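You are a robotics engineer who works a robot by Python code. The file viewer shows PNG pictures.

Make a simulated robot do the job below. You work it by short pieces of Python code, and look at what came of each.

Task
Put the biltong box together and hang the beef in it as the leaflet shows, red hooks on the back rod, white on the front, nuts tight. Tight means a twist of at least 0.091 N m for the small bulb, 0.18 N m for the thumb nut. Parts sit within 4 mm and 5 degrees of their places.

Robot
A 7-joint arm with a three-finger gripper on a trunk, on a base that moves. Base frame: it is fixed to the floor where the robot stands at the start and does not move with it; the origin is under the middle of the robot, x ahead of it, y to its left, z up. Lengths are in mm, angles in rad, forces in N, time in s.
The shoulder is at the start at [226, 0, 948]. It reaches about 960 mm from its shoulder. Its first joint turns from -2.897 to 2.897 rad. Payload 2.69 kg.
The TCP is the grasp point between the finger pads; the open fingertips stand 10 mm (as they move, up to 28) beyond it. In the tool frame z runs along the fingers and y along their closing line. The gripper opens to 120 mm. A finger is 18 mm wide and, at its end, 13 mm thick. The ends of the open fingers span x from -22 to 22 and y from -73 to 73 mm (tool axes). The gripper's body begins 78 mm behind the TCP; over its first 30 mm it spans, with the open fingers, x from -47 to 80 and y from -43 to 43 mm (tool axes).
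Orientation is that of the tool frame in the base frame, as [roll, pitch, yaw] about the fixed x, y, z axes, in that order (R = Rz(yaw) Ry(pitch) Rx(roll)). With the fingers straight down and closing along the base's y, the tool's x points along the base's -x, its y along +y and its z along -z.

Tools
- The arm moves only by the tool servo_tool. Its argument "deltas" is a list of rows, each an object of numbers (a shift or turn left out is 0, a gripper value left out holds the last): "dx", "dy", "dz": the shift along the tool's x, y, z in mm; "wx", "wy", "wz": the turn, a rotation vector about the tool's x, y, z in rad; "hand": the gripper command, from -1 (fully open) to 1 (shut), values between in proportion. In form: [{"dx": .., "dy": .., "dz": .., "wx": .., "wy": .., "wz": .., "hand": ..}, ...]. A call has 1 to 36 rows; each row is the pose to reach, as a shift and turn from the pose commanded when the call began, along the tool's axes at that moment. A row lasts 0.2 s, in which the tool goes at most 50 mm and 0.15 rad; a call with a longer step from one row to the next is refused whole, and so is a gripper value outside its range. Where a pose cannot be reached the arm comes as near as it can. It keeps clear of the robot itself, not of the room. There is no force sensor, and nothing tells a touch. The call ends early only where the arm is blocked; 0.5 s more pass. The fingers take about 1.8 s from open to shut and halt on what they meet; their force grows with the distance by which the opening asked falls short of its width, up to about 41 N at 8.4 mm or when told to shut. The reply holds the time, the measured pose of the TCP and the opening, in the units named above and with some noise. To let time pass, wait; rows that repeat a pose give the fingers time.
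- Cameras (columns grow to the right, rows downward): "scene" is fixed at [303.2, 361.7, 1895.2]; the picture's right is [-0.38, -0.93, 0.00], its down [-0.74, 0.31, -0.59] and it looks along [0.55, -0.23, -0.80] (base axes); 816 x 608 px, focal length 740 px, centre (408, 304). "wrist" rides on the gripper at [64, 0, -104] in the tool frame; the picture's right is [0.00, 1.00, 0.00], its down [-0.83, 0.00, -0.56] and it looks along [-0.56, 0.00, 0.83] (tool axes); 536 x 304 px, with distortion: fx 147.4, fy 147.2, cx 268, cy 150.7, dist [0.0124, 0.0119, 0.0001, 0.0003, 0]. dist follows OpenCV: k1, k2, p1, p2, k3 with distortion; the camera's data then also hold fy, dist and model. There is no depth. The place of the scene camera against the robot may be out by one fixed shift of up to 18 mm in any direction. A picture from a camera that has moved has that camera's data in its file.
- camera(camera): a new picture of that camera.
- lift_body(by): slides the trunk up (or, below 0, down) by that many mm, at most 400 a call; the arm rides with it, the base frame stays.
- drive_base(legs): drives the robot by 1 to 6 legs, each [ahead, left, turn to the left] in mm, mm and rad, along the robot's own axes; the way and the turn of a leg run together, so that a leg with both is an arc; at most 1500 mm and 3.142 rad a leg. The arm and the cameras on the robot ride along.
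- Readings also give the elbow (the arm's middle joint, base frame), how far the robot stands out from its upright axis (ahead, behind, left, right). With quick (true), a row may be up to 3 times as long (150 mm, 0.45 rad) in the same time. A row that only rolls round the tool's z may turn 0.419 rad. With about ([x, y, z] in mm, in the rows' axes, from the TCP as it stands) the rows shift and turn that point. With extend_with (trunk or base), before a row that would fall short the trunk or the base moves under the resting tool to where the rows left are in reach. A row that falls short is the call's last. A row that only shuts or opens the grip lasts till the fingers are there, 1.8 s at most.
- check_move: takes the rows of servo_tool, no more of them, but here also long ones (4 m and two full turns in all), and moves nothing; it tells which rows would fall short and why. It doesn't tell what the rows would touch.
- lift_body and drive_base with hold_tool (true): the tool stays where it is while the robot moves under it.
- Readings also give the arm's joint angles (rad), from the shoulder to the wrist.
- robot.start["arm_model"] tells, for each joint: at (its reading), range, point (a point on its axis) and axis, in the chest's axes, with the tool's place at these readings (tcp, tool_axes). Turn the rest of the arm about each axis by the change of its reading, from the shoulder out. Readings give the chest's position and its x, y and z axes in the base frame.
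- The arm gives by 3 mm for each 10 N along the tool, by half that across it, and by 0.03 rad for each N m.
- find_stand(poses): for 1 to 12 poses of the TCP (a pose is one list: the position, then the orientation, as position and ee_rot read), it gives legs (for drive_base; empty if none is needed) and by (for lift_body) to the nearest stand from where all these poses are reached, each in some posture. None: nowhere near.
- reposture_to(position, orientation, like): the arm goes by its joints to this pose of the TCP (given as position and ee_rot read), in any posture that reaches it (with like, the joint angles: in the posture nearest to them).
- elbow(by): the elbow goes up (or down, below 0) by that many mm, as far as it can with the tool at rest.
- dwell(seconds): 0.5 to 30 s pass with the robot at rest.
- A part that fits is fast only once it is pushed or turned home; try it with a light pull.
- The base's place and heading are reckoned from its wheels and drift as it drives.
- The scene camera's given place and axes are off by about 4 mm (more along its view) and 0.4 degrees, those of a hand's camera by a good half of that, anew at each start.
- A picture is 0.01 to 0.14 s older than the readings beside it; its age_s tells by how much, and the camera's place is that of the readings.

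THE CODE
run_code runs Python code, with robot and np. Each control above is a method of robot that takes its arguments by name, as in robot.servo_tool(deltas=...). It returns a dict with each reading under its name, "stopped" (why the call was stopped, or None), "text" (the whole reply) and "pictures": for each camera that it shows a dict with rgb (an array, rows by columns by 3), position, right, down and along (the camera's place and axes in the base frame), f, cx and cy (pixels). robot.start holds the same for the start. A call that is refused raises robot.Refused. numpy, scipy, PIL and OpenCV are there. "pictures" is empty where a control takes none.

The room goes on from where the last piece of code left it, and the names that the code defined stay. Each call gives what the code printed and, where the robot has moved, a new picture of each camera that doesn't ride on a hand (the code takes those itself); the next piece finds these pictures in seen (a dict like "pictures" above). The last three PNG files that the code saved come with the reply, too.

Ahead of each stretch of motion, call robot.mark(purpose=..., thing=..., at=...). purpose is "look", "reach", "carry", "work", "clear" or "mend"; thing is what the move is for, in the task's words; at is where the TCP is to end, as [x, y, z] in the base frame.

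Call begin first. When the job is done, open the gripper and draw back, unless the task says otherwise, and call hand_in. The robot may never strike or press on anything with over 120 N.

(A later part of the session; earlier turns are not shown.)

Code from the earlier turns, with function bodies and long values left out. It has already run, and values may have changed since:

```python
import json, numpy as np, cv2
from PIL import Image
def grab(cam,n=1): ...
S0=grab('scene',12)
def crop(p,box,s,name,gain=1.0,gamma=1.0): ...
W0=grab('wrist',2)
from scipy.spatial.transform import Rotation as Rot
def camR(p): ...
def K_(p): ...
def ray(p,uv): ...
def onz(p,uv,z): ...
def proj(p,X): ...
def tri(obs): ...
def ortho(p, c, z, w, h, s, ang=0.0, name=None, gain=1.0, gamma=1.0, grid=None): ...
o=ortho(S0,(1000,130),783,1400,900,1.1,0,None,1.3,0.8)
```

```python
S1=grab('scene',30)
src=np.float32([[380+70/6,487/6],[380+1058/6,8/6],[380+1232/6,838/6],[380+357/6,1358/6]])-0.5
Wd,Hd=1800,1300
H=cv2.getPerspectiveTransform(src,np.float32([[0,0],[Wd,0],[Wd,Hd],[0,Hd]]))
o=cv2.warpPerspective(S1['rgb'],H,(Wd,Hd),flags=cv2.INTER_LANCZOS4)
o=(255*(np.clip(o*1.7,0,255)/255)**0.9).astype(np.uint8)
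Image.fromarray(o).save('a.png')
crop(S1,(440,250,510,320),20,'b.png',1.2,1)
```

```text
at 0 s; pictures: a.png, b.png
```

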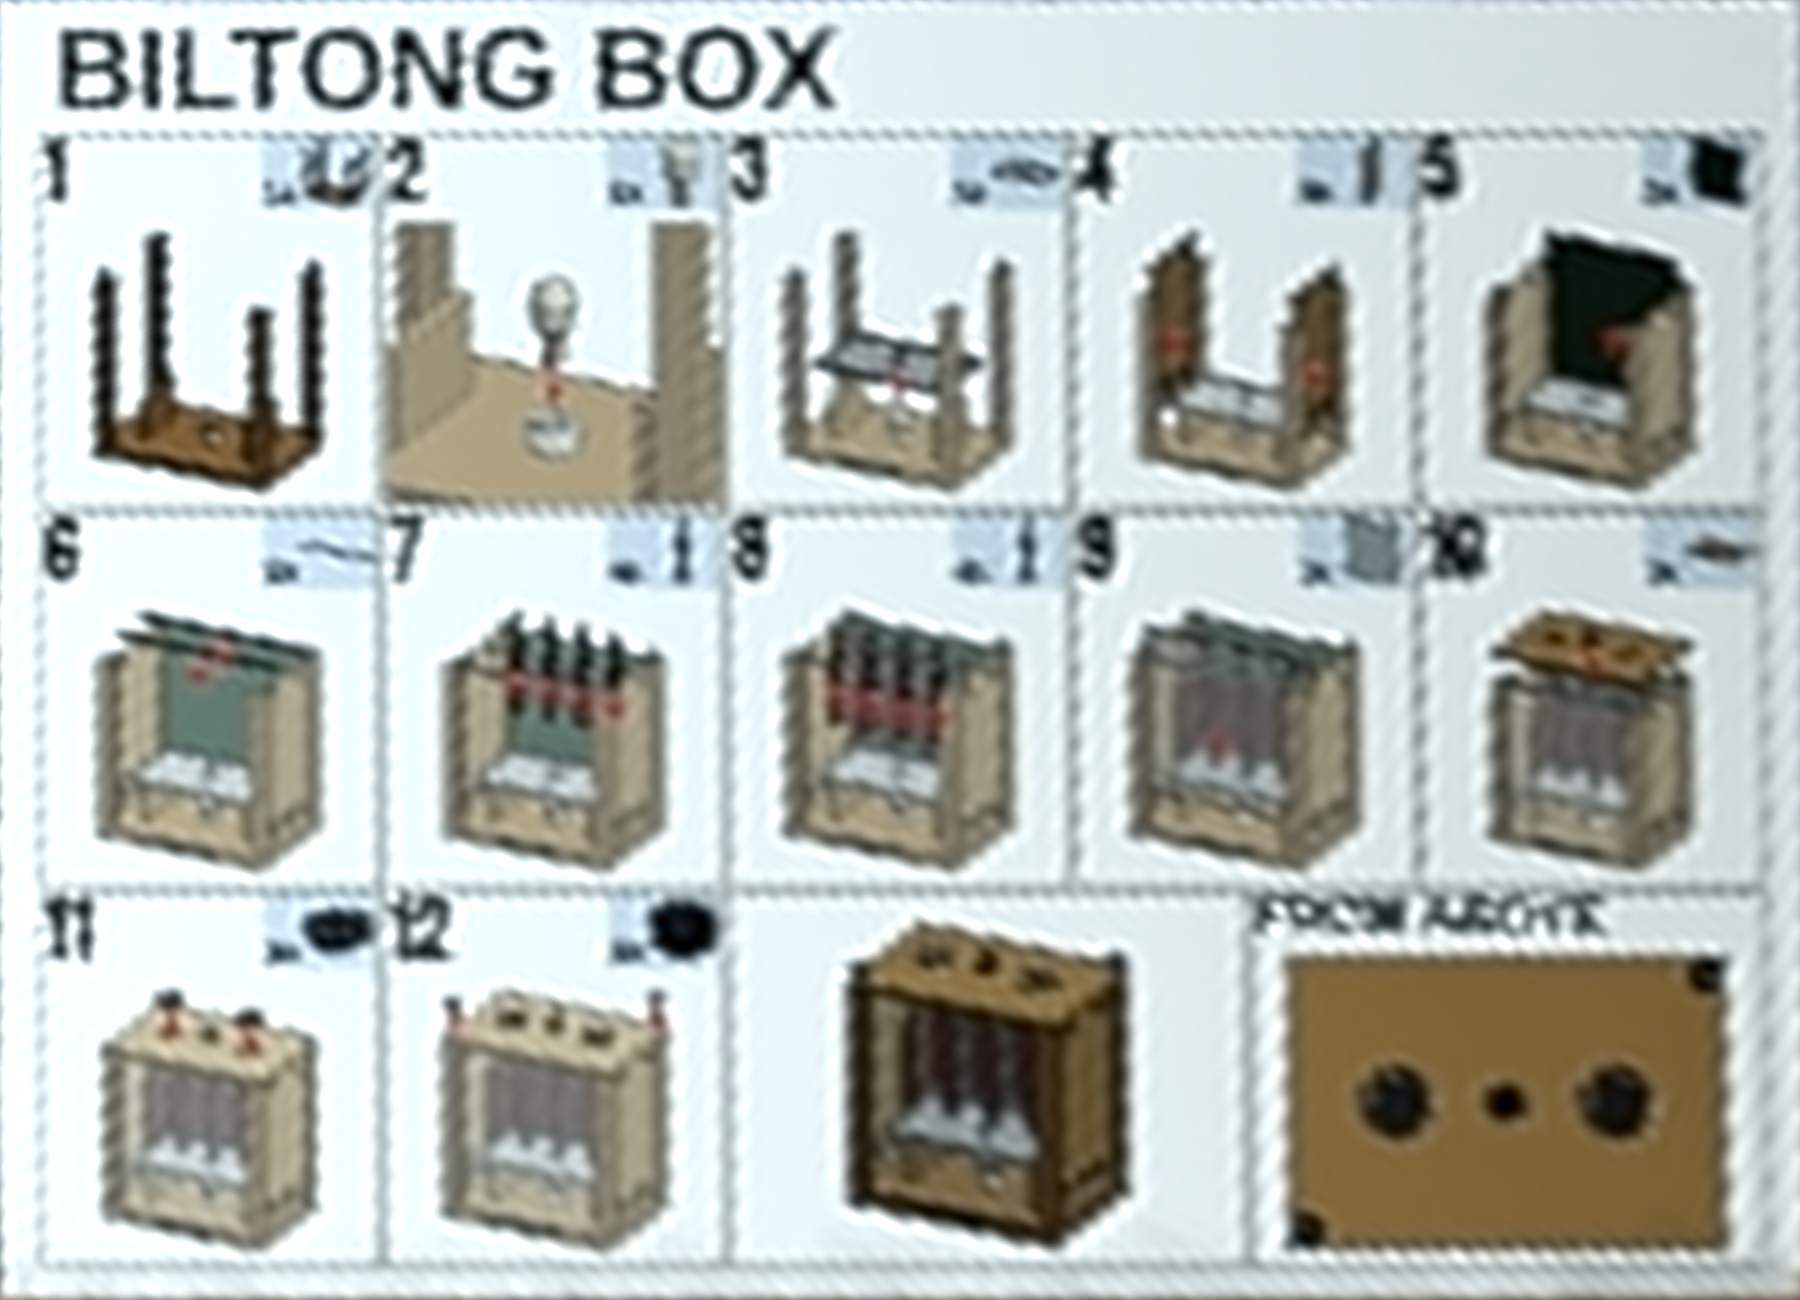

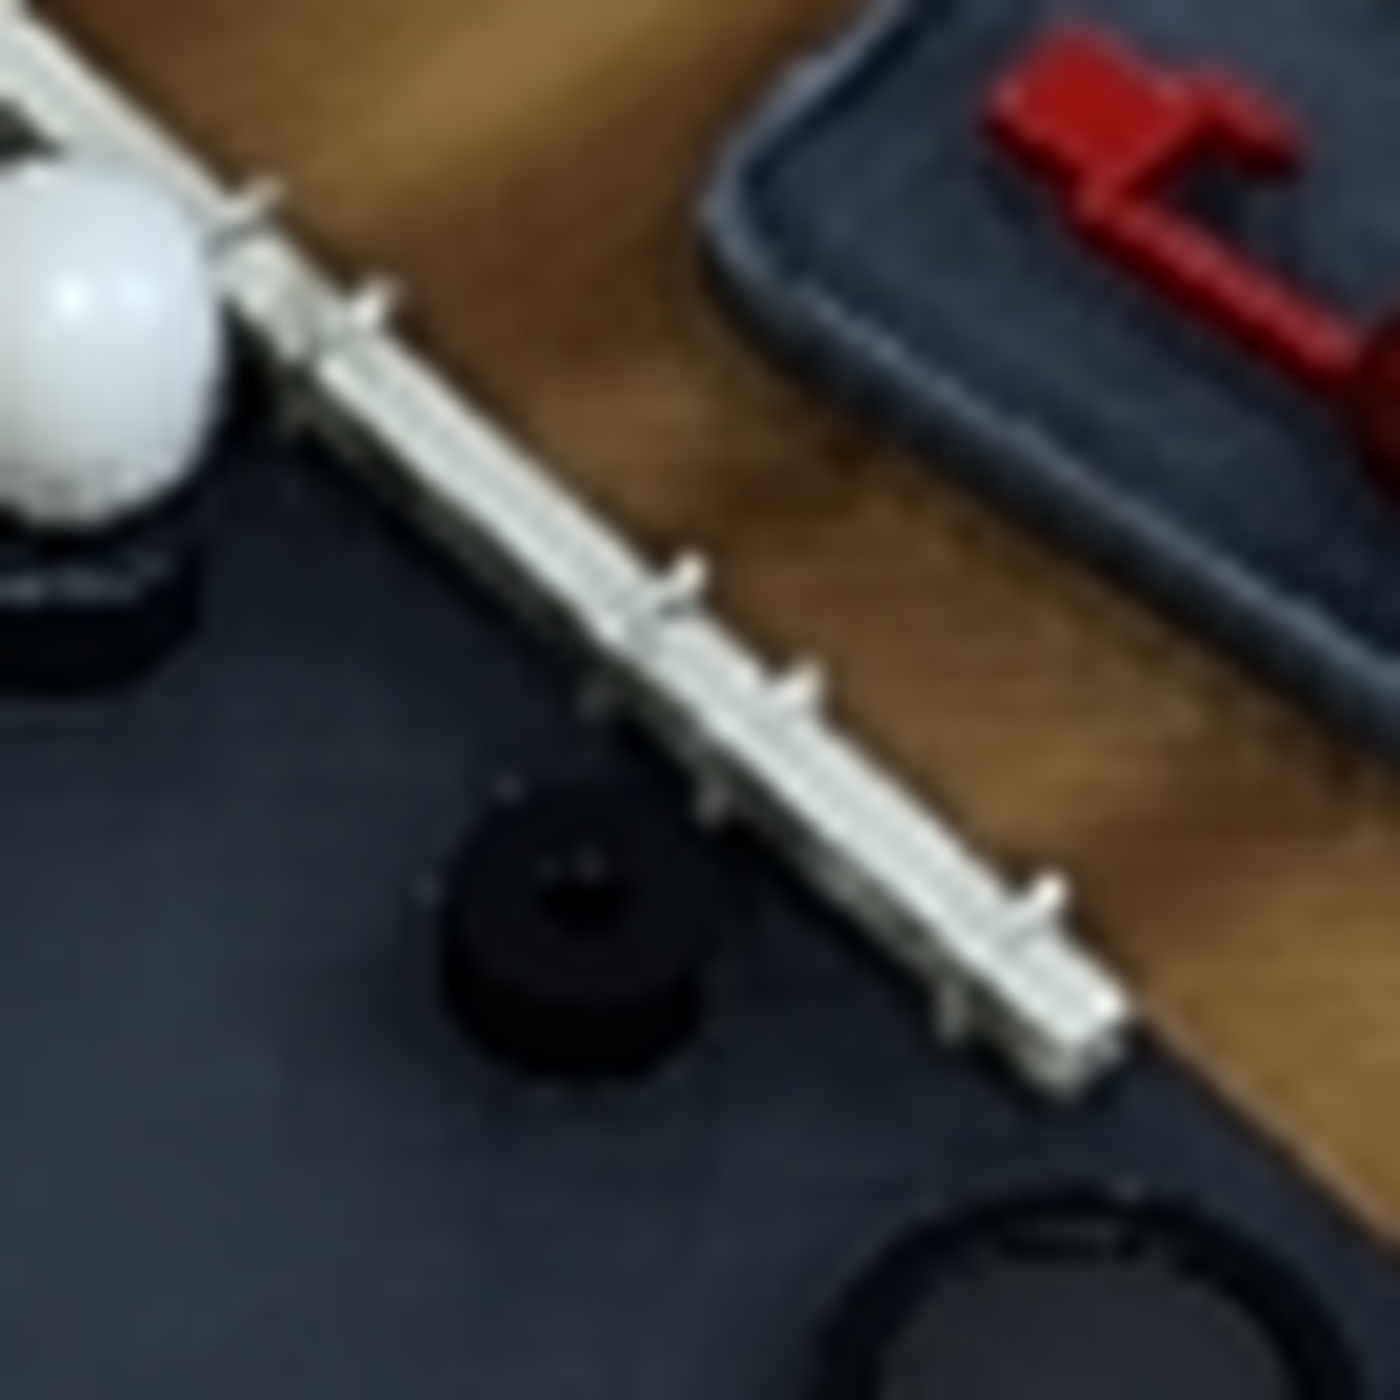

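```python
from scipy.optimize import least_squares
def Rz(a): return Rot.from_euler('z',a).as_matrix()
f4=lambda u,v:(u/4,260+v/4)
obs=[ # (sx,sy, inner/outer x, inner/outer y, level)
 ((1,-1,0,1,1),f4(828,122)),((1,-1,0,0,1),f4(893,85)),((1,-1,1,0,1),f4(932,133)),((1,-1,1,1,1),f4(868,168)),
 ((-1,-1,1,1,1),f4(1108,457)),((-1,-1,1,0,1),f4(1177,413)),((-1,-1,0,0,1),f4(1222,465)),((-1,-1,0,1,1),f4(1153,512)),
 ((1,1,0,0,1),f4(52,570)),((1,1,1,1,1),f4(163,577)),((1,1,1,0,1),f4(82,627)),
 ((-1,1,1,0,1),f4(293,990)),((-1,1,1,1,1),f4(375,935)),((-1,1,0,1,1),f4(415,1000)),((-1,1,0,0,1),f4(332,1058)),
 ((-1,-1,0,0,0),f4(1300,836)),((-1,-1,0,1,0),f4(1248,873)),((1,-1,1,0,0),f4(1058,540)),((1,-1,1,1,0),f4(1008,567)),((1,1,1,1,0),f4(452,930)),((-1,1,0,1,0),f4(675,1290))]
def res(v):
    cx,cy,a,D,W,s,Hh=v
    r=[]
    for (sx,sy,ix,iy,l),uv in obs:
        X=np.array([cx,cy,793])+Rz(a)@np.array([sx*(D/2-ix*s),sy*(W/2-iy*s),l*Hh])
        r+=list(proj(S1,X)-uv)
    return r
r=least_squares(res,[858,472,.29,200,300,28,270]); print(r.x,np.degrees(r.x[2]),np.array(r.fun).reshape(-1,2).T)
AM=robot.start['arm_model']; AT=np.array(AM['at']); PT=np.array(AM['point']); AX=np.array(AM['axis']); AX/=np.linalg.norm(AX,axis=1)[:,None]; RNG=np.array(AM['range'])
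def fk(q,full=False):
    R=np.eye(3); t=np.zeros(3); pts=[]; axs=[]
    for i in range(7):
        pts.append(R@PT[i]+t); axs.append(R@AX[i])
        Ri=cv2.Rodrigues(AX[i]*(q[i]-AT[i]))[0]
        t=t+R@(PT[i]-Ri@PT[i]); R=R@Ri
    p=R@np.array(AM['tcp'])+t; Rt=R@np.array(AM['tool_axes']).T
    return (p,Rt,np.array(pts),np.array(axs)) if full else (p,Rt)
print(fk(np.zeros(7),True))
c=robot.check_move(deltas=[{'dx':-100,'dz':-100}]); print(c)
```

```text
[856.48 473.21   0.3  201.45 303.66  25.67 283.77] 17.105730407294796 [[ 0.3   0.02 -0.12 -0.19  0.17 -0.46 -0.41  0.13 -0.06  0.23  0.54 -0.31  0.15  0.06 -0.33  0.06 -0.21  0.18 -0.2   0.69 -0.14]
 [-0.09 -0.04 -0.82 -0.16  0.12  0.3   0.5  -0.16 -0.17  0.59 -0.23 -0.13 -0.03  0.38 -0.08 -0.36  0.08 -1.26  0.47  0.59  0.29]]
(array([ 100.01,   -0.11, -955.44]), array([[-1.,  0.,  0.],
       [ 0.,  1.,  0.],
       [-0.,  0., -1.]]), array([[ 100.  ,    0.  ,  100.  ],
       [ 100.  ,    0.  ,    0.  ],
       [ 100.01,   -0.05, -108.  ],
       [ 135.21,   -0.02, -359.99],
       [  99.92,   -0.05, -475.24],
       [  99.93,   -0.02, -720.04],
       [ 100.  ,   -0.1 , -790.04]]), array([[ 0.,  0., -1.],
       [-0., -1.,  0.],
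       [ 0., -0., -1.],
       [ 0., -1.,  0.],
       [ 0., -0., -1.],
       [-0., -1.,  0.],
       [ 0.,  0., -1.]]))
{'stopped': None, 'text': 'would fall short: row 1 (row 1: joint 2, 6 at its end (1 is at the shoulder); short by 67.0 mm and 0.0 rad; the last pose is in reach with the trunk moved by 50.0 mm; with extend_with the robot looks for a place from which the rows are in reach)', 'would fall short': 'row 1 (row 1: joint 2, 6 at its end (1 is at the shoulder); short by 67.0 mm and 0.0 rad; the last pose is in reach with the trunk moved by 50.0 mm; with extend_with the robot looks for a place from which the rows are in reach)', 'pictures': {}}
at 0 s; pictures: scene
```

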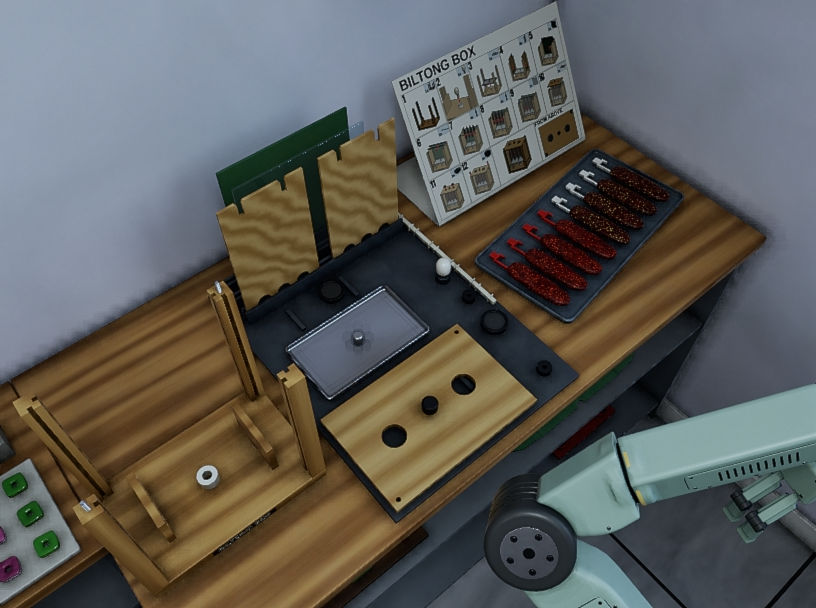

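```python
TH=np.radians(17.1); RT=Rz(TH)
def T2B(p): return RT@np.array(p,float)
def B2T(p): return np.array(p,float)@RT
def Rtool(yaw,lean=0.):
    # table frame. yaw: direction of tool x (camera side) in plan; lean>0: the fingers swing towards +x side (camera side up)
    R=Rz(yaw)@np.diag([1.,-1,-1])
    return R@Rot.from_euler('y',lean).as_matrix()
def rotv(R): return cv2.Rodrigues(R)[0].ravel()
from scipy.spatial.transform import Rotation
def fkf(q):
    return fk(q,True)
def ik(p,R,q0,it=60,null=True):
    q=np.clip(np.array(q0,float),RNG[:,0],RNG[:,1])
    for k in range(it):
        pc,Rc,pts,axs=fk(q,True)
        e=np.r_[(p-pc)/300.,Rot.from_matrix(R@Rc.T).as_rotvec()]
        if np.abs(e).max()<2e-4 and k>3: break
        J=np.vstack([np.cross(axs,pc-pts).T/300.,axs.T])
        act=np.ones(7)
        for _ in range(3):
            Jw=J*act
            dq=Jw.T@np.linalg.solve(Jw@Jw.T+1e-3*np.eye(6),e)
            bad=((q+dq>RNG[:,1])&(q>=RNG[:,1]-1e-6))|((q+dq<RNG[:,0])&(q<=RNG[:,0]+1e-6))
            if not (bad&(act>0)).any(): break
            act[bad]=0
        dq*=min(1,0.4/np.abs(dq).max())
        q=np.clip(q+dq,RNG[:,0],RNG[:,1])
    pc,Rc=fk(q)
    return q,np.linalg.norm(p-pc)+300*np.linalg.norm(Rot.from_matrix(R@Rc.T).as_rotvec())
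# analytic sweep over the elbow swivel
L1=np.hypot(360,35.25); OFF=np.arctan2(35.25,360)
def sols(p,R,nsw=72):
    # p,R in chest axes; returns all joint solutions in range
    w=p-235.4*R[:,2]-np.array([100,0,0]); d=np.linalg.norm(w)
    if d>2*L1-0.5: return []
    beta=np.arccos(d/2/L1); q4=2*beta+2*OFF
    if not RNG[3,0]<q4<RNG[3,1]: return []
    a=w/d; u=np.array([0,0,1.])-a*a[2]; u/=np.linalg.norm(u); v=np.cross(a,u); out=[]
    for s in np.linspace(-np.pi,np.pi,nsw,endpoint=False):
        b=u*np.cos(s)+v*np.sin(s)
        ua=a*np.cos(beta+OFF)+b*np.sin(beta+OFF); fa=a*np.cos(beta+OFF)-b*np.sin(beta+OFF)
        yield_=None
        out.append((s,ua,fa,b))
    return out
print(fk(np.array([0,0,0,1.0,0,0,0]),True)[2])
```

```text
[[ 100.      0.    100.  ]
 [ 100.      0.      0.  ]
 [ 100.01   -0.05 -108.  ]
 [ 135.21   -0.02 -359.99]
 [ 213.12   -0.05 -451.95]
 [ 419.12   -0.01 -584.21]
 [ 478.06   -0.09 -621.98]]
at 0 s; pictures: none, as the robot has not moved
```

```python
def rz(a): c,s=np.cos(a),np.sin(a); return np.array([[c,-s,0],[s,c,0],[0,0,1.]])
def ry(a): c,s=np.cos(a),np.sin(a); return np.array([[c,0,s],[0,1,0],[-s,0,c]])
Rz=rz
R0=np.diag([-1.,1,-1])
def wrap(a): return (a+np.pi)%(2*np.pi)-np.pi
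def sols(p,R,nsw=72,sws=None,margin=0.0):
    w=p-235.4*R[:,2]-np.array([100,0,0]); d=np.linalg.norm(w)
    if d>2*L1-0.5: return []
    beta=np.arccos(d/2/L1); q4=2*beta+2*OFF
    if not RNG[3,0]<q4<RNG[3,1]-margin: return []
    a=w/d; u=np.array([0,0,1.])-a*a[2]; u/=np.linalg.norm(u); v=np.cross(a,u); out=[]
    for s in (np.linspace(-np.pi,np.pi,nsw,endpoint=False) if sws is None else sws):
        b=u*np.cos(s)+v*np.sin(s)
        ua=a*np.cos(beta+OFF)+b*np.sin(beta+OFF); fx=a*np.sin(beta+OFF)-b*np.cos(beta+OFF)
        q2=np.arccos(-ua[2]); q1=-np.arctan2(ua[1],ua[0])
        R2=rz(-q1)@ry(-q2); l=R2.T@fx; q3=-np.arctan2(l[1],l[0])
        R4=R2@rz(-q3)@ry(-q4); M=R4.T@R@R0.T   # = rz(-q5) ry(-q6) rz(-q7)
        for sg in (1,-1):
            th=sg*np.arccos(np.clip(M[2,2],-1,1)); ph=np.arctan2(sg*M[1,2],sg*M[0,2]); ps=np.arctan2(sg*M[2,1],-sg*M[2,0])
            q=np.array([q1,q2,q3,q4,-ph,-th,-ps])
            if np.all(q>RNG[:,0]+margin) and np.all(q<RNG[:,1]-margin):
                el=np.array([100,0,0])+L1*(a*np.cos(beta)+b*np.sin(beta))
                out.append((s,q,el))
    return out
p_,R_=fk(AT)
for s,q,el in sols(p_,R_,36): print(round(np.degrees(s)),q,el,np.round(fk(q)[0]-p_,1))
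for z in (790,850,950,1050,1100,1130,1150):
    row=[]
    for d in range(250,730,40):
        ss=sols(np.array([100+d,0,z-1036.]),Rtool(np.pi/2),72)
        row.append('%4d'%(max(e[2] for _,_,e in ss)+1036) if ss else '   -')
    print(z,' '.join(row))
print('    ',' '.join('%4d'%d for d in range(250,730,40)))
```

```text
-90 [-0.54  2.    0.76  2.02 -2.38 -2.   -1.85] [384.16 142.91 172.25] [-0.  -0.1 -0. ]
-90 [-0.54  2.    0.76  2.02  0.76  2.    1.29] [384.16 142.91 172.25] [ 0.1 -0.   0. ]
-80 [-0.66  2.1   0.8   2.02 -2.43 -1.9  -1.73] [350.75 163.09 203.39] [-0.  -0.1 -0. ]
-80 [-0.66  2.1   0.8   2.02  0.71  1.9   1.41] [350.75 163.09 203.39] [0.1 0.  0. ]
80 [ 1.97  2.1  -0.8   2.02  2.43 -1.9   0.42] [   7.03 -284.31  203.39] [ 0.  0. -0.]
80 [ 1.97  2.1  -0.8   2.02 -0.71  1.9  -2.72] [   7.03 -284.31  203.39] [-0.1 -0.   0. ]
90 [ 1.85  2.   -0.76  2.02  2.38 -2.    0.54] [  35.14 -311.39  172.25] [ 0.  0. -0.]
90 [ 1.85  2.   -0.76  2.02 -0.76  2.   -2.6 ] [  35.14 -311.39  172.25] [-0.1 -0.   0. ]
790    - 1220 1215 1208 1222 1212 1218 1204 1213 1199 1168 1119
850    - 1223 1219 1214 1229 1221 1211 1217 1216 1207 1196 1147
950 1230 1231 1231 1228 1225 1220 1232 1223 1227 1222 1215 1177
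1050 1255 1240 1241 1241 1239 1236 1232 1226 1232 1229 1219    -
1100 1252 1238 1240 1240 1239 1237 1234 1229 1235 1223 1216    -
1130 1247 1249 1251 1251 1234 1232 1230 1240 1234 1231    -    -
1150 1254 1241 1242 1243 1242 1241 1239 1235 1231 1229    -    -
      250  290  330  370  410  450  490  530  570  610  650  690
at 0 s; pictures: none, as the robot has not moved
```

```python
f6=lambda u,v:(200+u/6,90+v/6)
def onn(p,uv,n):
    d=B2T(ray(p,uv)); o=B2T(p['position']); return o+d*(n-o[0])/d[0]
print('rack',B2T(onz(S1,f6(298,1408),785)),B2T(onz(S1,f6(1222,820),785)))
nr=B2T(onz(S1,f6(298,1408),785))[0]
print(onn(S1,f6(275,1330),nr),onn(S1,f6(1212,770),nr))
for n in (nr+8,nr+12):
    print(n,[onn(S1,f6(*u),n) for u in [(100,748),(614,466),(278,1325),(717,1055),(703,416),(1166,171),(797,1013),(1190,780)]])
print('notch',[onn(S1,f6(*u),nr+9) for u in [(198,688),(218,705),(236,750),(266,738),(243,680),(252,668),(465,543),(497,607),(522,598),(510,522)]])
for nm,us in (('green',[(97,503),(878,103)]),('clear',[(190,603),(981,192)])):
    print(nm,[B2T(onz(S1,f6(*u),1063)) for u in us])
for nm,uv,z in [('bulb',(443.5,267),830),('holder',(442.7,279),795),('nut1',(468.8,294.5),800),('nut2',(544.5,367),800),('cap1',(331,290),797),('cap2',(494.3,320.5),797),('trayknob',(358,336),815),('lidknob',(430,403),820),('socket',(207,474.5),813),('rod0',(495,301.5),797),('rod1',(400.5,215.5),797)]:
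    print(nm,B2T(onz(S1,uv,z)))
print('frame',B2T([856.5,473.2,793]))
print('edge',B2T(onz(S1,(765,238),783)),B2T(onz(S1,(400,535),783)),B2T(onz(S1,(600,120),783)))
print('leaflet',B2T(onz(S1,(439.5,226),783)),B2T(onz(S1,(585,140),783)))
print(tri([(S1,(765,238)),(W0,(425/2.5,500/2.5))]))
print('floor',[B2T(onz(W0,(u/2.5,v/2.5),0)) for u,v in [(920,220),(520,340),(430,165),(305,0)]])
```

```text
rack [1176.55  -10.24  785.  ] [1184.82 -379.88  785.  ]
[1176.55  -10.38  825.42] [1176.55 -369.14  823.65]
1184.5484690423846 [array([1184.55,  -13.17, 1067.22]), array([1184.55, -171.66, 1069.63]), array([1184.55,  -14.46,  815.84]), array([1184.55, -175.8 ,  818.57]), array([1184.55, -200.81, 1070.46]), array([1184.55, -360.91, 1069.73]), array([1184.55, -206.41,  815.8 ]), array([1184.55, -366.21,  814.22])]
1188.5484690423846 [array([1188.55,  -14.54, 1063.02]), array([1188.55, -173.83, 1065.44]), array([1188.55,  -15.83,  810.37]), array([1188.55, -177.99,  813.1 ]), array([1188.55, -203.13, 1066.28]), array([1188.55, -364.04, 1065.54]), array([1188.55, -208.76,  810.33]), array([1188.55, -369.36,  808.74])]
notch [array([1185.55,  -43.01, 1068.61]), array([1185.55,  -47.04, 1059.7 ]), array([1185.55,  -48.64, 1041.77]), array([1185.55,  -57.52, 1040.35]), array([1185.55,  -55.38, 1063.45]), array([1185.55,  -58.58, 1065.77]), array([1185.55, -124.82, 1069.41]), array([1185.55, -130.48, 1042.29]), array([1185.55, -138.3 , 1040.74]), array([1185.55, -138.85, 1068.42])]
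green [array([1266.91,  -60.09, 1063.  ]), array([1267.35, -320.28, 1063.  ])]
clear [array([1218.77,  -59.62, 1063.  ]), array([1217.28, -319.58, 1063.  ])]
bulb [1027.76 -347.5   830.  ]
holder [1027.34 -346.92  795.  ]
nut1 [ 966.03 -357.55  800.  ]
nut2 [ 766.17 -352.94  800.  ]
cap1 [1138.95 -167.22  797.  ]
cap2 [ 894.34 -355.19  797.  ]
trayknob [1013.93 -137.14  815.  ]
lidknob [ 830.17 -146.69  820.  ]
socket [957.13 199.72 813.  ]
rod0 [ 924.81 -385.74  797.  ]
rod1 [1203.93 -387.27  797.  ]
frame [957.78 200.44 793.  ]
edge [ 704.24 -919.83  783.  ] [701.42  21.54 783.  ] [1155.84 -935.53  783.  ]
leaflet [1141.61 -438.24  783.  ] [1131.23 -858.45  783.  ]
(array([ 956.47, -654.51,  738.43]), [array([-19.5,  12.5]), array([-11.4,   4.9])])
floor [array([739.81, 362.39,   0.  ]), array([ 752.93, -958.33,    0.  ]), array([ 208.76, -917.63,    0.  ]), array([-114.46, -969.39,    0.  ])]
at 0 s; pictures: none, as the robot has not moved
```

```python
def tochest(pT,RTl,stand,zc=1036.):
    n,t,h=stand; Rb=rz(h); c=np.array([n,t,0])+Rb@np.array([126.5,0,0])+[0,0,zc]
    return Rb.T@(np.array(pT,float)-c),Rb.T@RTl,c,Rb
def marg(q): return min((q-RNG[:,0]).min(),(RNG[:,1]-q).min())
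SWR=np.radians(np.arange(0,181,6.))
def best(pT,RTl,stand,zc=1036.,sws=SWR,zmin=None,br=1):
    p,R,c,Rb=tochest(pT,RTl,stand,zc); o=None
    for s,q,el in sols(p,R,sws=sws):
        e=c+Rb@el
        if q[5]*br<0: continue
        if e[0]>640 and e[2]<(zmin or 900): continue
        m=min((q-RNG[:,0])[:6].min(),(RNG[:,1]-q)[:6].min())
        if o is None or m>o[0]: o=(m,s,q,e)
    return o
def show(name,pT,RTl,stand,**k):
    o=best(pT,RTl,stand,**k)
    print(name,'-' if o is None else 'm=%.2f sw=%d q=%s el=%s'%(o[0],np.degrees(o[1]),o[2],o[3].round()))
st=(360,-100,0)
show('bulb',(1027,-347,830),Rtool(np.pi),st); show('sock',(958,200,850),Rtool(np.pi),st)
for al in (35,45,55):
  for tt in (62,338):
    print('side lean',al,'t',tt)
    for n in (200,280,380):
        print('  n',n,' '.join('%5s'%(lambda o:'-' if any(x is None for x in o) else '%.2f'%min(x[0] for x in o))([best((958,tt,z),Rtool(0,np.radians(al)),(n,t,0)) for z in (1365,1200,1070)]) for t in range(-300,501,100)))
```

```text
bulb m=0.48 sw=84 q=[ 1.41  1.69 -1.59  1.79 -1.46  1.53 -2.76] el=[ 680. -447. 1078.]
sock m=0.45 sw=84 q=[ 0.27  1.72 -1.55  1.89 -1.43  1.55 -1.53] el=[ 939. -161. 1089.]
side lean 35 t 62
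  n 200     -     -     -     -     -  0.02  0.02     -     -
  n 280     -     -     -     -     -  0.02  0.03  0.00     -
  n 380     -     -     -     -     -  0.01  0.03  0.03     -
side lean 35 t 338
  n 200     -     -     -     -     -     -     -     -  0.01
  n 280     -     -     -     -     -     -     -     -  0.01
  n 380     -     -     -     -     -     -     -     -  0.02
side lean 45 t 62
  n 200  0.08     -     -  0.03  0.08  0.11  0.15  0.12     -
  n 280     -     -     -     -  0.04  0.11  0.15  0.14  0.03
  n 380     -     -     -     -  0.01  0.10  0.15  0.14  0.11
side lean 45 t 338
  n 200     -     -     -  0.02     -     -  0.04  0.08  0.13
  n 280     -     -  0.03     -     -     -  0.00  0.07  0.12
  n 380     -     -     -     -     -     -     -  0.02  0.11
side lean 55 t 62
  n 200  0.10  0.04  0.06  0.11  0.16  0.23  0.25  0.25  0.05
  n 280     -     -     -  0.06  0.12  0.20  0.27  0.27  0.22
  n 380     -     -     -     -     -     -  0.18  0.28  0.24
side lean 55 t 338
  n 200     -     -  0.05  0.06  0.05  0.06  0.11  0.19  0.23
  n 280     -     -  0.07     -     -  0.01  0.06  0.13  0.23
  n 380     -     -     -     -     -     -     -     -  0.03
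at 0 s; pictures: none, as the robot has not moved
```

```python
from scipy.spatial.transform import Slerp
from scipy.ndimage import gaussian_filter1d
class St: pass
G=St(); G.Rw=RT.T.copy(); G.tw=np.zeros(3); G.cmd=None; G.hand=-1.; G.last=robot.start   # table = Rw@base+tw
def b2w(p): return np.array(p,float)@G.Rw.T+G.tw
def w2b(p): return (np.array(p,float)-G.tw)@G.Rw
def eul(R): return Rot.from_matrix(R).as_euler('xyz')
def poseof(r): return np.array(r['position'],float),Rot.from_euler('xyz',r['ee_rot']).as_matrix()
r=robot.camera(camera='wrist'); print(r.keys()); print(r['text'])
stA=(360,-100,0)
o=best((1000,-347,970),Rtool(np.pi),stA,sws=np.radians([66.])); print(o)
q1=o[2]
for a in np.linspace(0,1,11):
    q=AT*(1-a)+q1*a; p,R,pts,_=fk(q,True); c=np.array([126.5,0,1036])
    print(round(a,1),(p+c).round(),R[:,2],'elbow',(pts[3]+c).round(),'wrist',(pts[5]+c).round())
```

```text
dict_keys(['stopped', 'text', 'taken', 'pictures'])
taken
(np.float64(0.06163790080078746), np.float64(1.1519173063162575), array([ 1.5 ,  2.1 , -1.55,  1.77, -1.05,  1.48, -2.89]), array([ 643.51, -406.75, 1219.03]))
0.0 [ 446. -169. 1145.] [ 0. -0. -1.] elbow [ 515.  140. 1204.] wrist [ 446. -168. 1380.]
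0.1 [ 342. -187. 1203.] [-0.11 -0.16 -0.98] elbow [ 531.   84. 1212.] wrist [ 368. -151. 1434.]
0.2 [ 247. -148. 1252.] [-0.28 -0.21 -0.94] elbow [ 537.   28. 1219.] wrist [ 313.  -99. 1473.]
0.3 [ 190.  -61. 1285.] [-0.44 -0.14 -0.89] elbow [ 534.  -27. 1224.] wrist [ 293.  -29. 1493.]
0.4 [ 190.   46. 1296.] [-0.53  0.02 -0.85] elbow [ 523.  -80. 1227.] wrist [ 314.   43. 1496.]
0.5 [ 252.  142. 1284.] [-0.51  0.2  -0.83] elbow [ 503. -131. 1229.] wrist [ 373.   94. 1480.]
0.6 [ 363.  191. 1248.] [-0.4   0.35 -0.85] elbow [ 475. -178. 1229.] wrist [ 456.  109. 1448.]
0.7 [ 493.  173. 1192.] [-0.22  0.4  -0.89] elbow [ 439. -221. 1228.] wrist [ 545.   78. 1401.]
0.8 [ 604.   82. 1122.] [-0.06  0.34 -0.94] elbow [ 395. -258. 1225.] wrist [ 619.    1. 1342.]
0.9 [ 662.  -69. 1045.] [ 0.03  0.19 -0.98] elbow [ 342. -288. 1222.] wrist [ 655. -114. 1276.]
1.0 [ 640. -247.  970.] [-0.  0. -1.] elbow [ 283. -307. 1219.] wrist [ 640. -247. 1205.]
at 0 s; pictures: none, as the robot has not moved
```

```python
def info(r):
    G.last=r
    p,R=poseof(r); pw=b2w(p); Rw=G.Rw@R
    print('t=%.1f stop=%s TCP(w)=%s zax=%s yaw=%.3f grip=%.1f q=%s elbow(w)=%s chestz=%.0f base=%s'%(r['time_s'],r['stopped'],pw.round(1),Rw[:,2].round(3),np.arctan2(Rw[1,0],Rw[0,0]),r['grip_width'],np.array(r['joint angles']),b2w(r['elbow']).round(),r['chest position'][2],r['robot x, y, heading']))
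robot.mark(purpose='reach',thing='small bulb',at=list(T2B((1027,-347,835))))
r=robot.lift_body(by=85); info(r); print(r['text'])
o=best((1000,-347,970),Rtool(np.pi-0.15),stA,sws=np.radians([70.])); print(o)
p,R,_,_=tochest((1000,-347,970),Rtool(np.pi-0.15),stA)
try:
    r=robot.reposture_to(position=list(p+[126.5,0,1036]),orientation=list(eul(R)),like=list(o[2])); info(r); print(r['text'])
except robot.Refused as e: print('refused',e)
```

```text
t=1.6 stop=None TCP(w)=[ 375.6 -292.2 1141.7] zax=[-0.  0. -1.] yaw=2.843 grip=119.9 q=[-0.53  1.98  0.75  2.02  0.76  2.01  1.27] elbow(w)=[ 533.  -20. 1201.] chestz=1034 base=[-0.7, -1.3, 0.002]
time_s: 1.6
position: [444.9, -168.8, 1141.7]
ee_rot: [3.141, -0.002, 3.141]
grip_width: 119.9
joint angles: [-0.527, 1.984, 0.752, 2.023, 0.764, 2.009, 1.274]
elbow: [515.1, 137.8, 1200.8]
trunk travel left (down, up): [-610.0, 3.0]
robot x, y, heading: [-0.7, -1.3, 0.002]
stands out: [589.0, 306.0, 306.0, 306.0]
chest position: [125.3, 0.6, 1033.5]
chest axes: [[1.0, 0.0, -0.0001], [0.0, 1.0, 0.0], [0.0001, 0.0, 1.0]]
(np.float64(0.11562103127146584), np.float64(1.2217304763960306), array([ 1.5 ,  2.05, -1.51,  1.77, -1.09,  1.53, -2.72]), array([ 644.79, -415.32, 1203.38]))
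t=7.9 stop=None TCP(w)=[ 539.4 -426.3  969.3] zax=[-0.  0. -1.] yaw=2.693 grip=119.9 q=[ 1.48  1.94 -1.42  1.76 -1.18  1.64 -2.67] elbow(w)=[ 180. -402. 1168.] chestz=1033 base=[-0.7, -1.3, 0.002]
time_s: 7.9
position: [640.9, -248.8, 969.3]
ee_rot: [3.141, -0.001, 2.991]
grip_width: 119.9
joint angles: [1.482, 1.936, -1.417, 1.761, -1.182, 1.644, -2.669]
elbow: [290.4, -331.5, 1167.5]
trunk travel left (down, up): [-610.0, 3.0]
robot x, y, heading: [-0.7, -1.3, 0.002]
stands out: [689.0, 306.0, 306.0, 401.0]
chest position: [125.2, 0.7, 1033.3]
chest axes: [[1.0, 0.0, 0.0], [0.0, 1.0, -0.0001], [0.0, 0.0001, 1.0]]
at 8 s; pictures: scene
```

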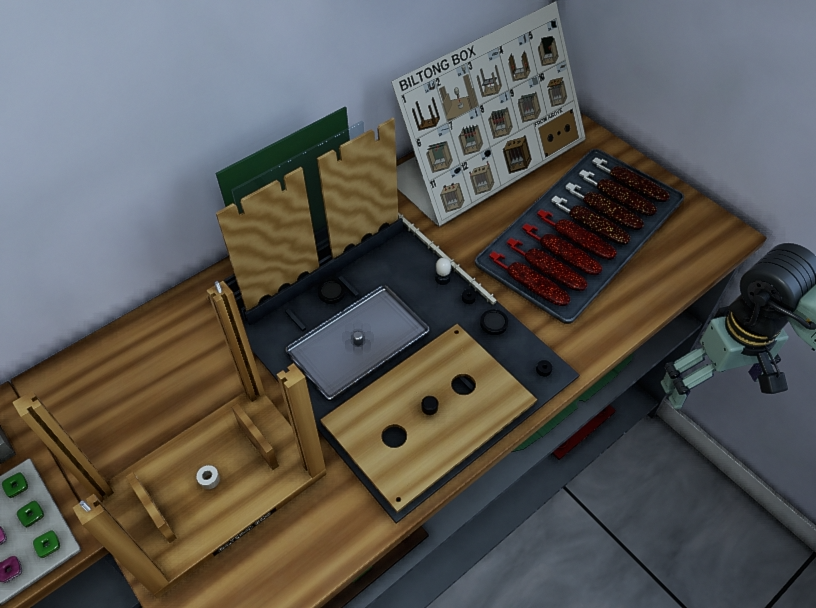

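```python
LOG={}
def snap(name,cam='wrist',n=4):
    ps=[robot.camera(camera=cam)['pictures'][cam] for _ in range(n)]
    p=dict(ps[-1]); p['rgb']=np.mean([q['rgb'].astype(np.float32) for q in ps],0)
    for k in ('position','right','down','along'): p[k]=np.mean([q[k] for q in ps],0)
    p['sd']=np.std([q['position'] for q in ps],0); p['cam']=cam; p['Rw']=G.Rw.copy(); p['tw']=G.tw.copy(); p['drive']=getattr(G,'drive',0)
    LOG[name]=p; return p
G.drive=0
snap('w1',n=8); print(LOG['w1']['sd'])
def basew(r=None):
    x,y,h=(r or G.last)['robot x, y, heading']; p=b2w([x,y,0]); return np.array([p[0],p[1],h+np.arctan2(G.Rw[1,0],G.Rw[0,0])])
def leg_to(st,b=None):
    b=basew() if b is None else np.array(b,float)
    th=wrap(st[2]-b[2]); d=rz(-b[2])[:2,:2]@(np.array(st[:2])-b[:2])
    V=np.eye(2) if abs(th)<1e-4 else np.array([[np.sin(th),-(1-np.cos(th))],[1-np.cos(th),np.sin(th)]])/th
    l=np.linalg.solve(V,d); return [float(l[0]),float(l[1]),float(th)]
def drive(*sts,hold=False):
    legs=[];b=basew()
    for s in sts: legs.append(leg_to(s,b)); b=s
    r=robot.drive_base(legs=legs,hold_tool=True) if hold else robot.drive_base(legs=legs)
    G.drive+=1; G.cmd=None; info(r); print('base(w)',basew()); return r
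print(leg_to(stA))
r=drive(stA); print(r['text'])
w=snap('w2',n=8); crop(w,(0,0,536,304),3,'a.png'); crop(LOG['w1'],(0,0,536,304),3,'b.png')
```

```text
[0. 0. 0.]
[373.0721249566352, -44.72039933309396, 0.2964513020910302]
t=10.7 stop=None TCP(w)=[1009.6 -356.1  970.9] zax=[ 0.  0. -1.] yaw=2.984 grip=119.9 q=[ 1.48  1.93 -1.42  1.76 -1.18  1.64 -2.67] elbow(w)=[ 661. -433. 1164.] chestz=1034 base=[384.0, 9.1, 0.286]
base(w) [ 369.7  -104.21   -0.01]
time_s: 10.7
position: [1069.7, -43.5, 970.9]
ee_rot: [3.141, 0.0, -3.001]
grip_width: 119.9
joint angles: [1.482, 1.934, -1.415, 1.763, -1.182, 1.644, -2.669]
elbow: [758.7, -219.9, 1164.0]
trunk travel left (down, up): [-609.0, 4.0]
robot x, y, heading: [384.0, 9.1, 0.286]
stands out: [689.0, 306.0, 306.0, 402.0]
chest position: [506.1, 46.8, 1034.1]
chest axes: [[0.9582, 0.2862, -0.0002], [-0.2862, 0.9582, 0.0001], [0.0002, 0.0, 1.0]]
at 11 s; pictures: scene, a.png, b.png
```

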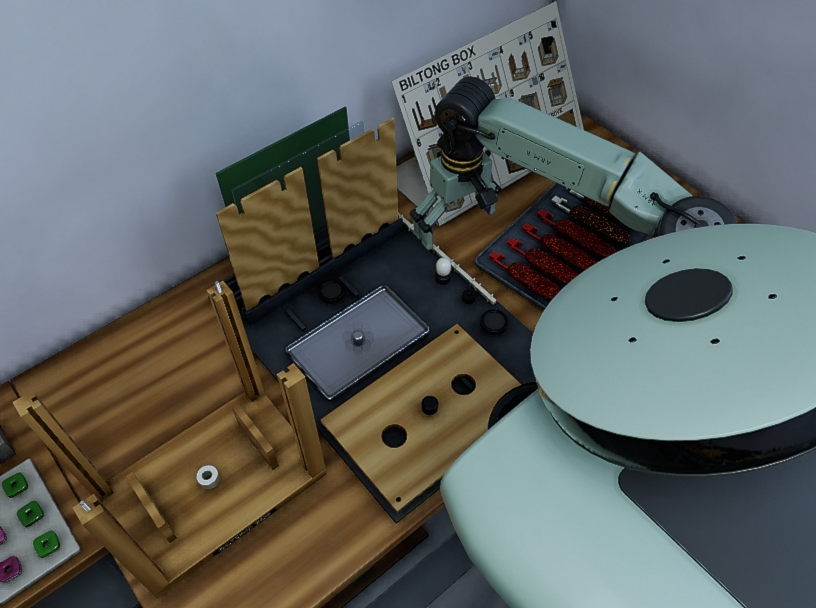

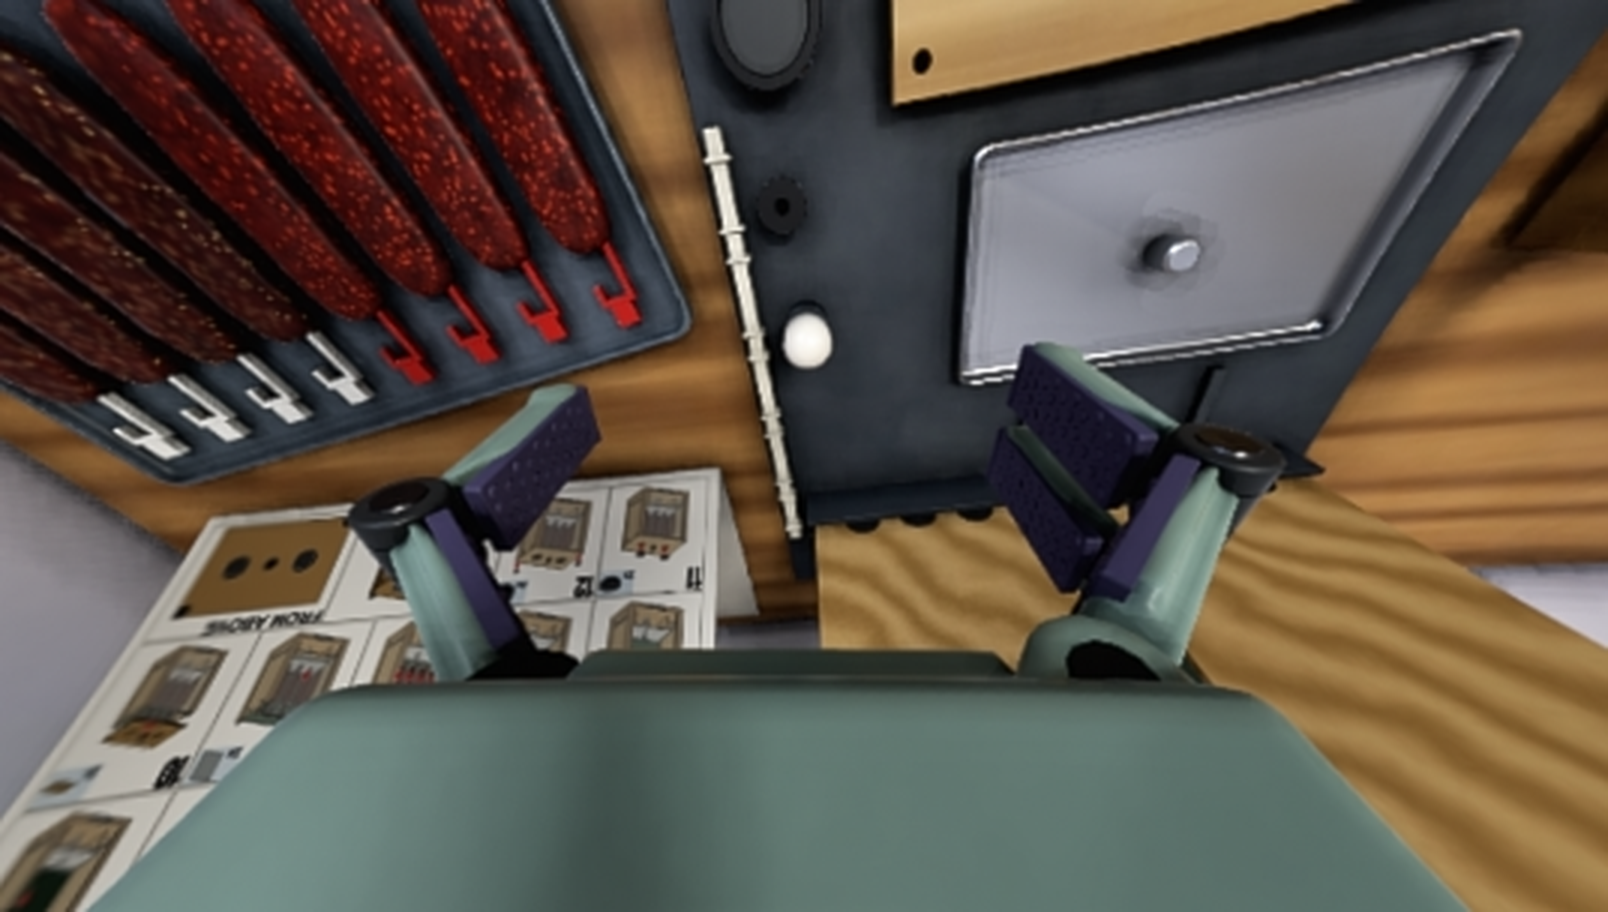

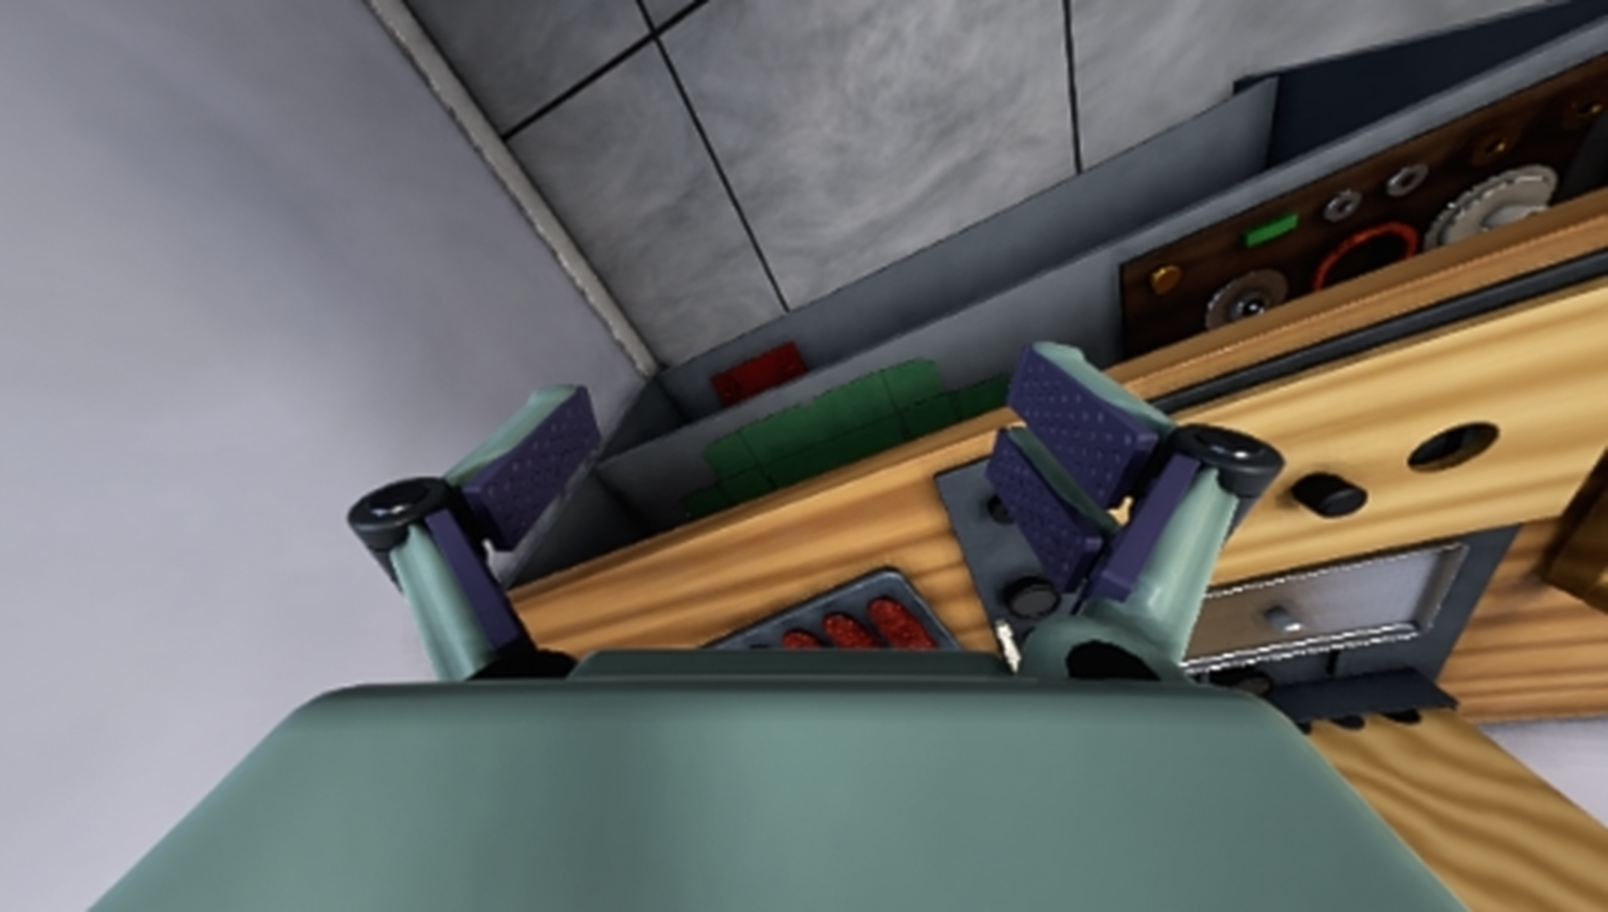

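```python
w=LOG['w2']
crop(w,(190,20,330,220),7,'a.png',1.3,0.75)
crop(LOG['w1'],(300,60,536,260),6.5,'b.png',1.3,0.75)
crop(S1,(305,310,560,530),6,'c.png',1.5,0.65)
```

```text
at 11 s; pictures: a.png, b.png, c.png
```

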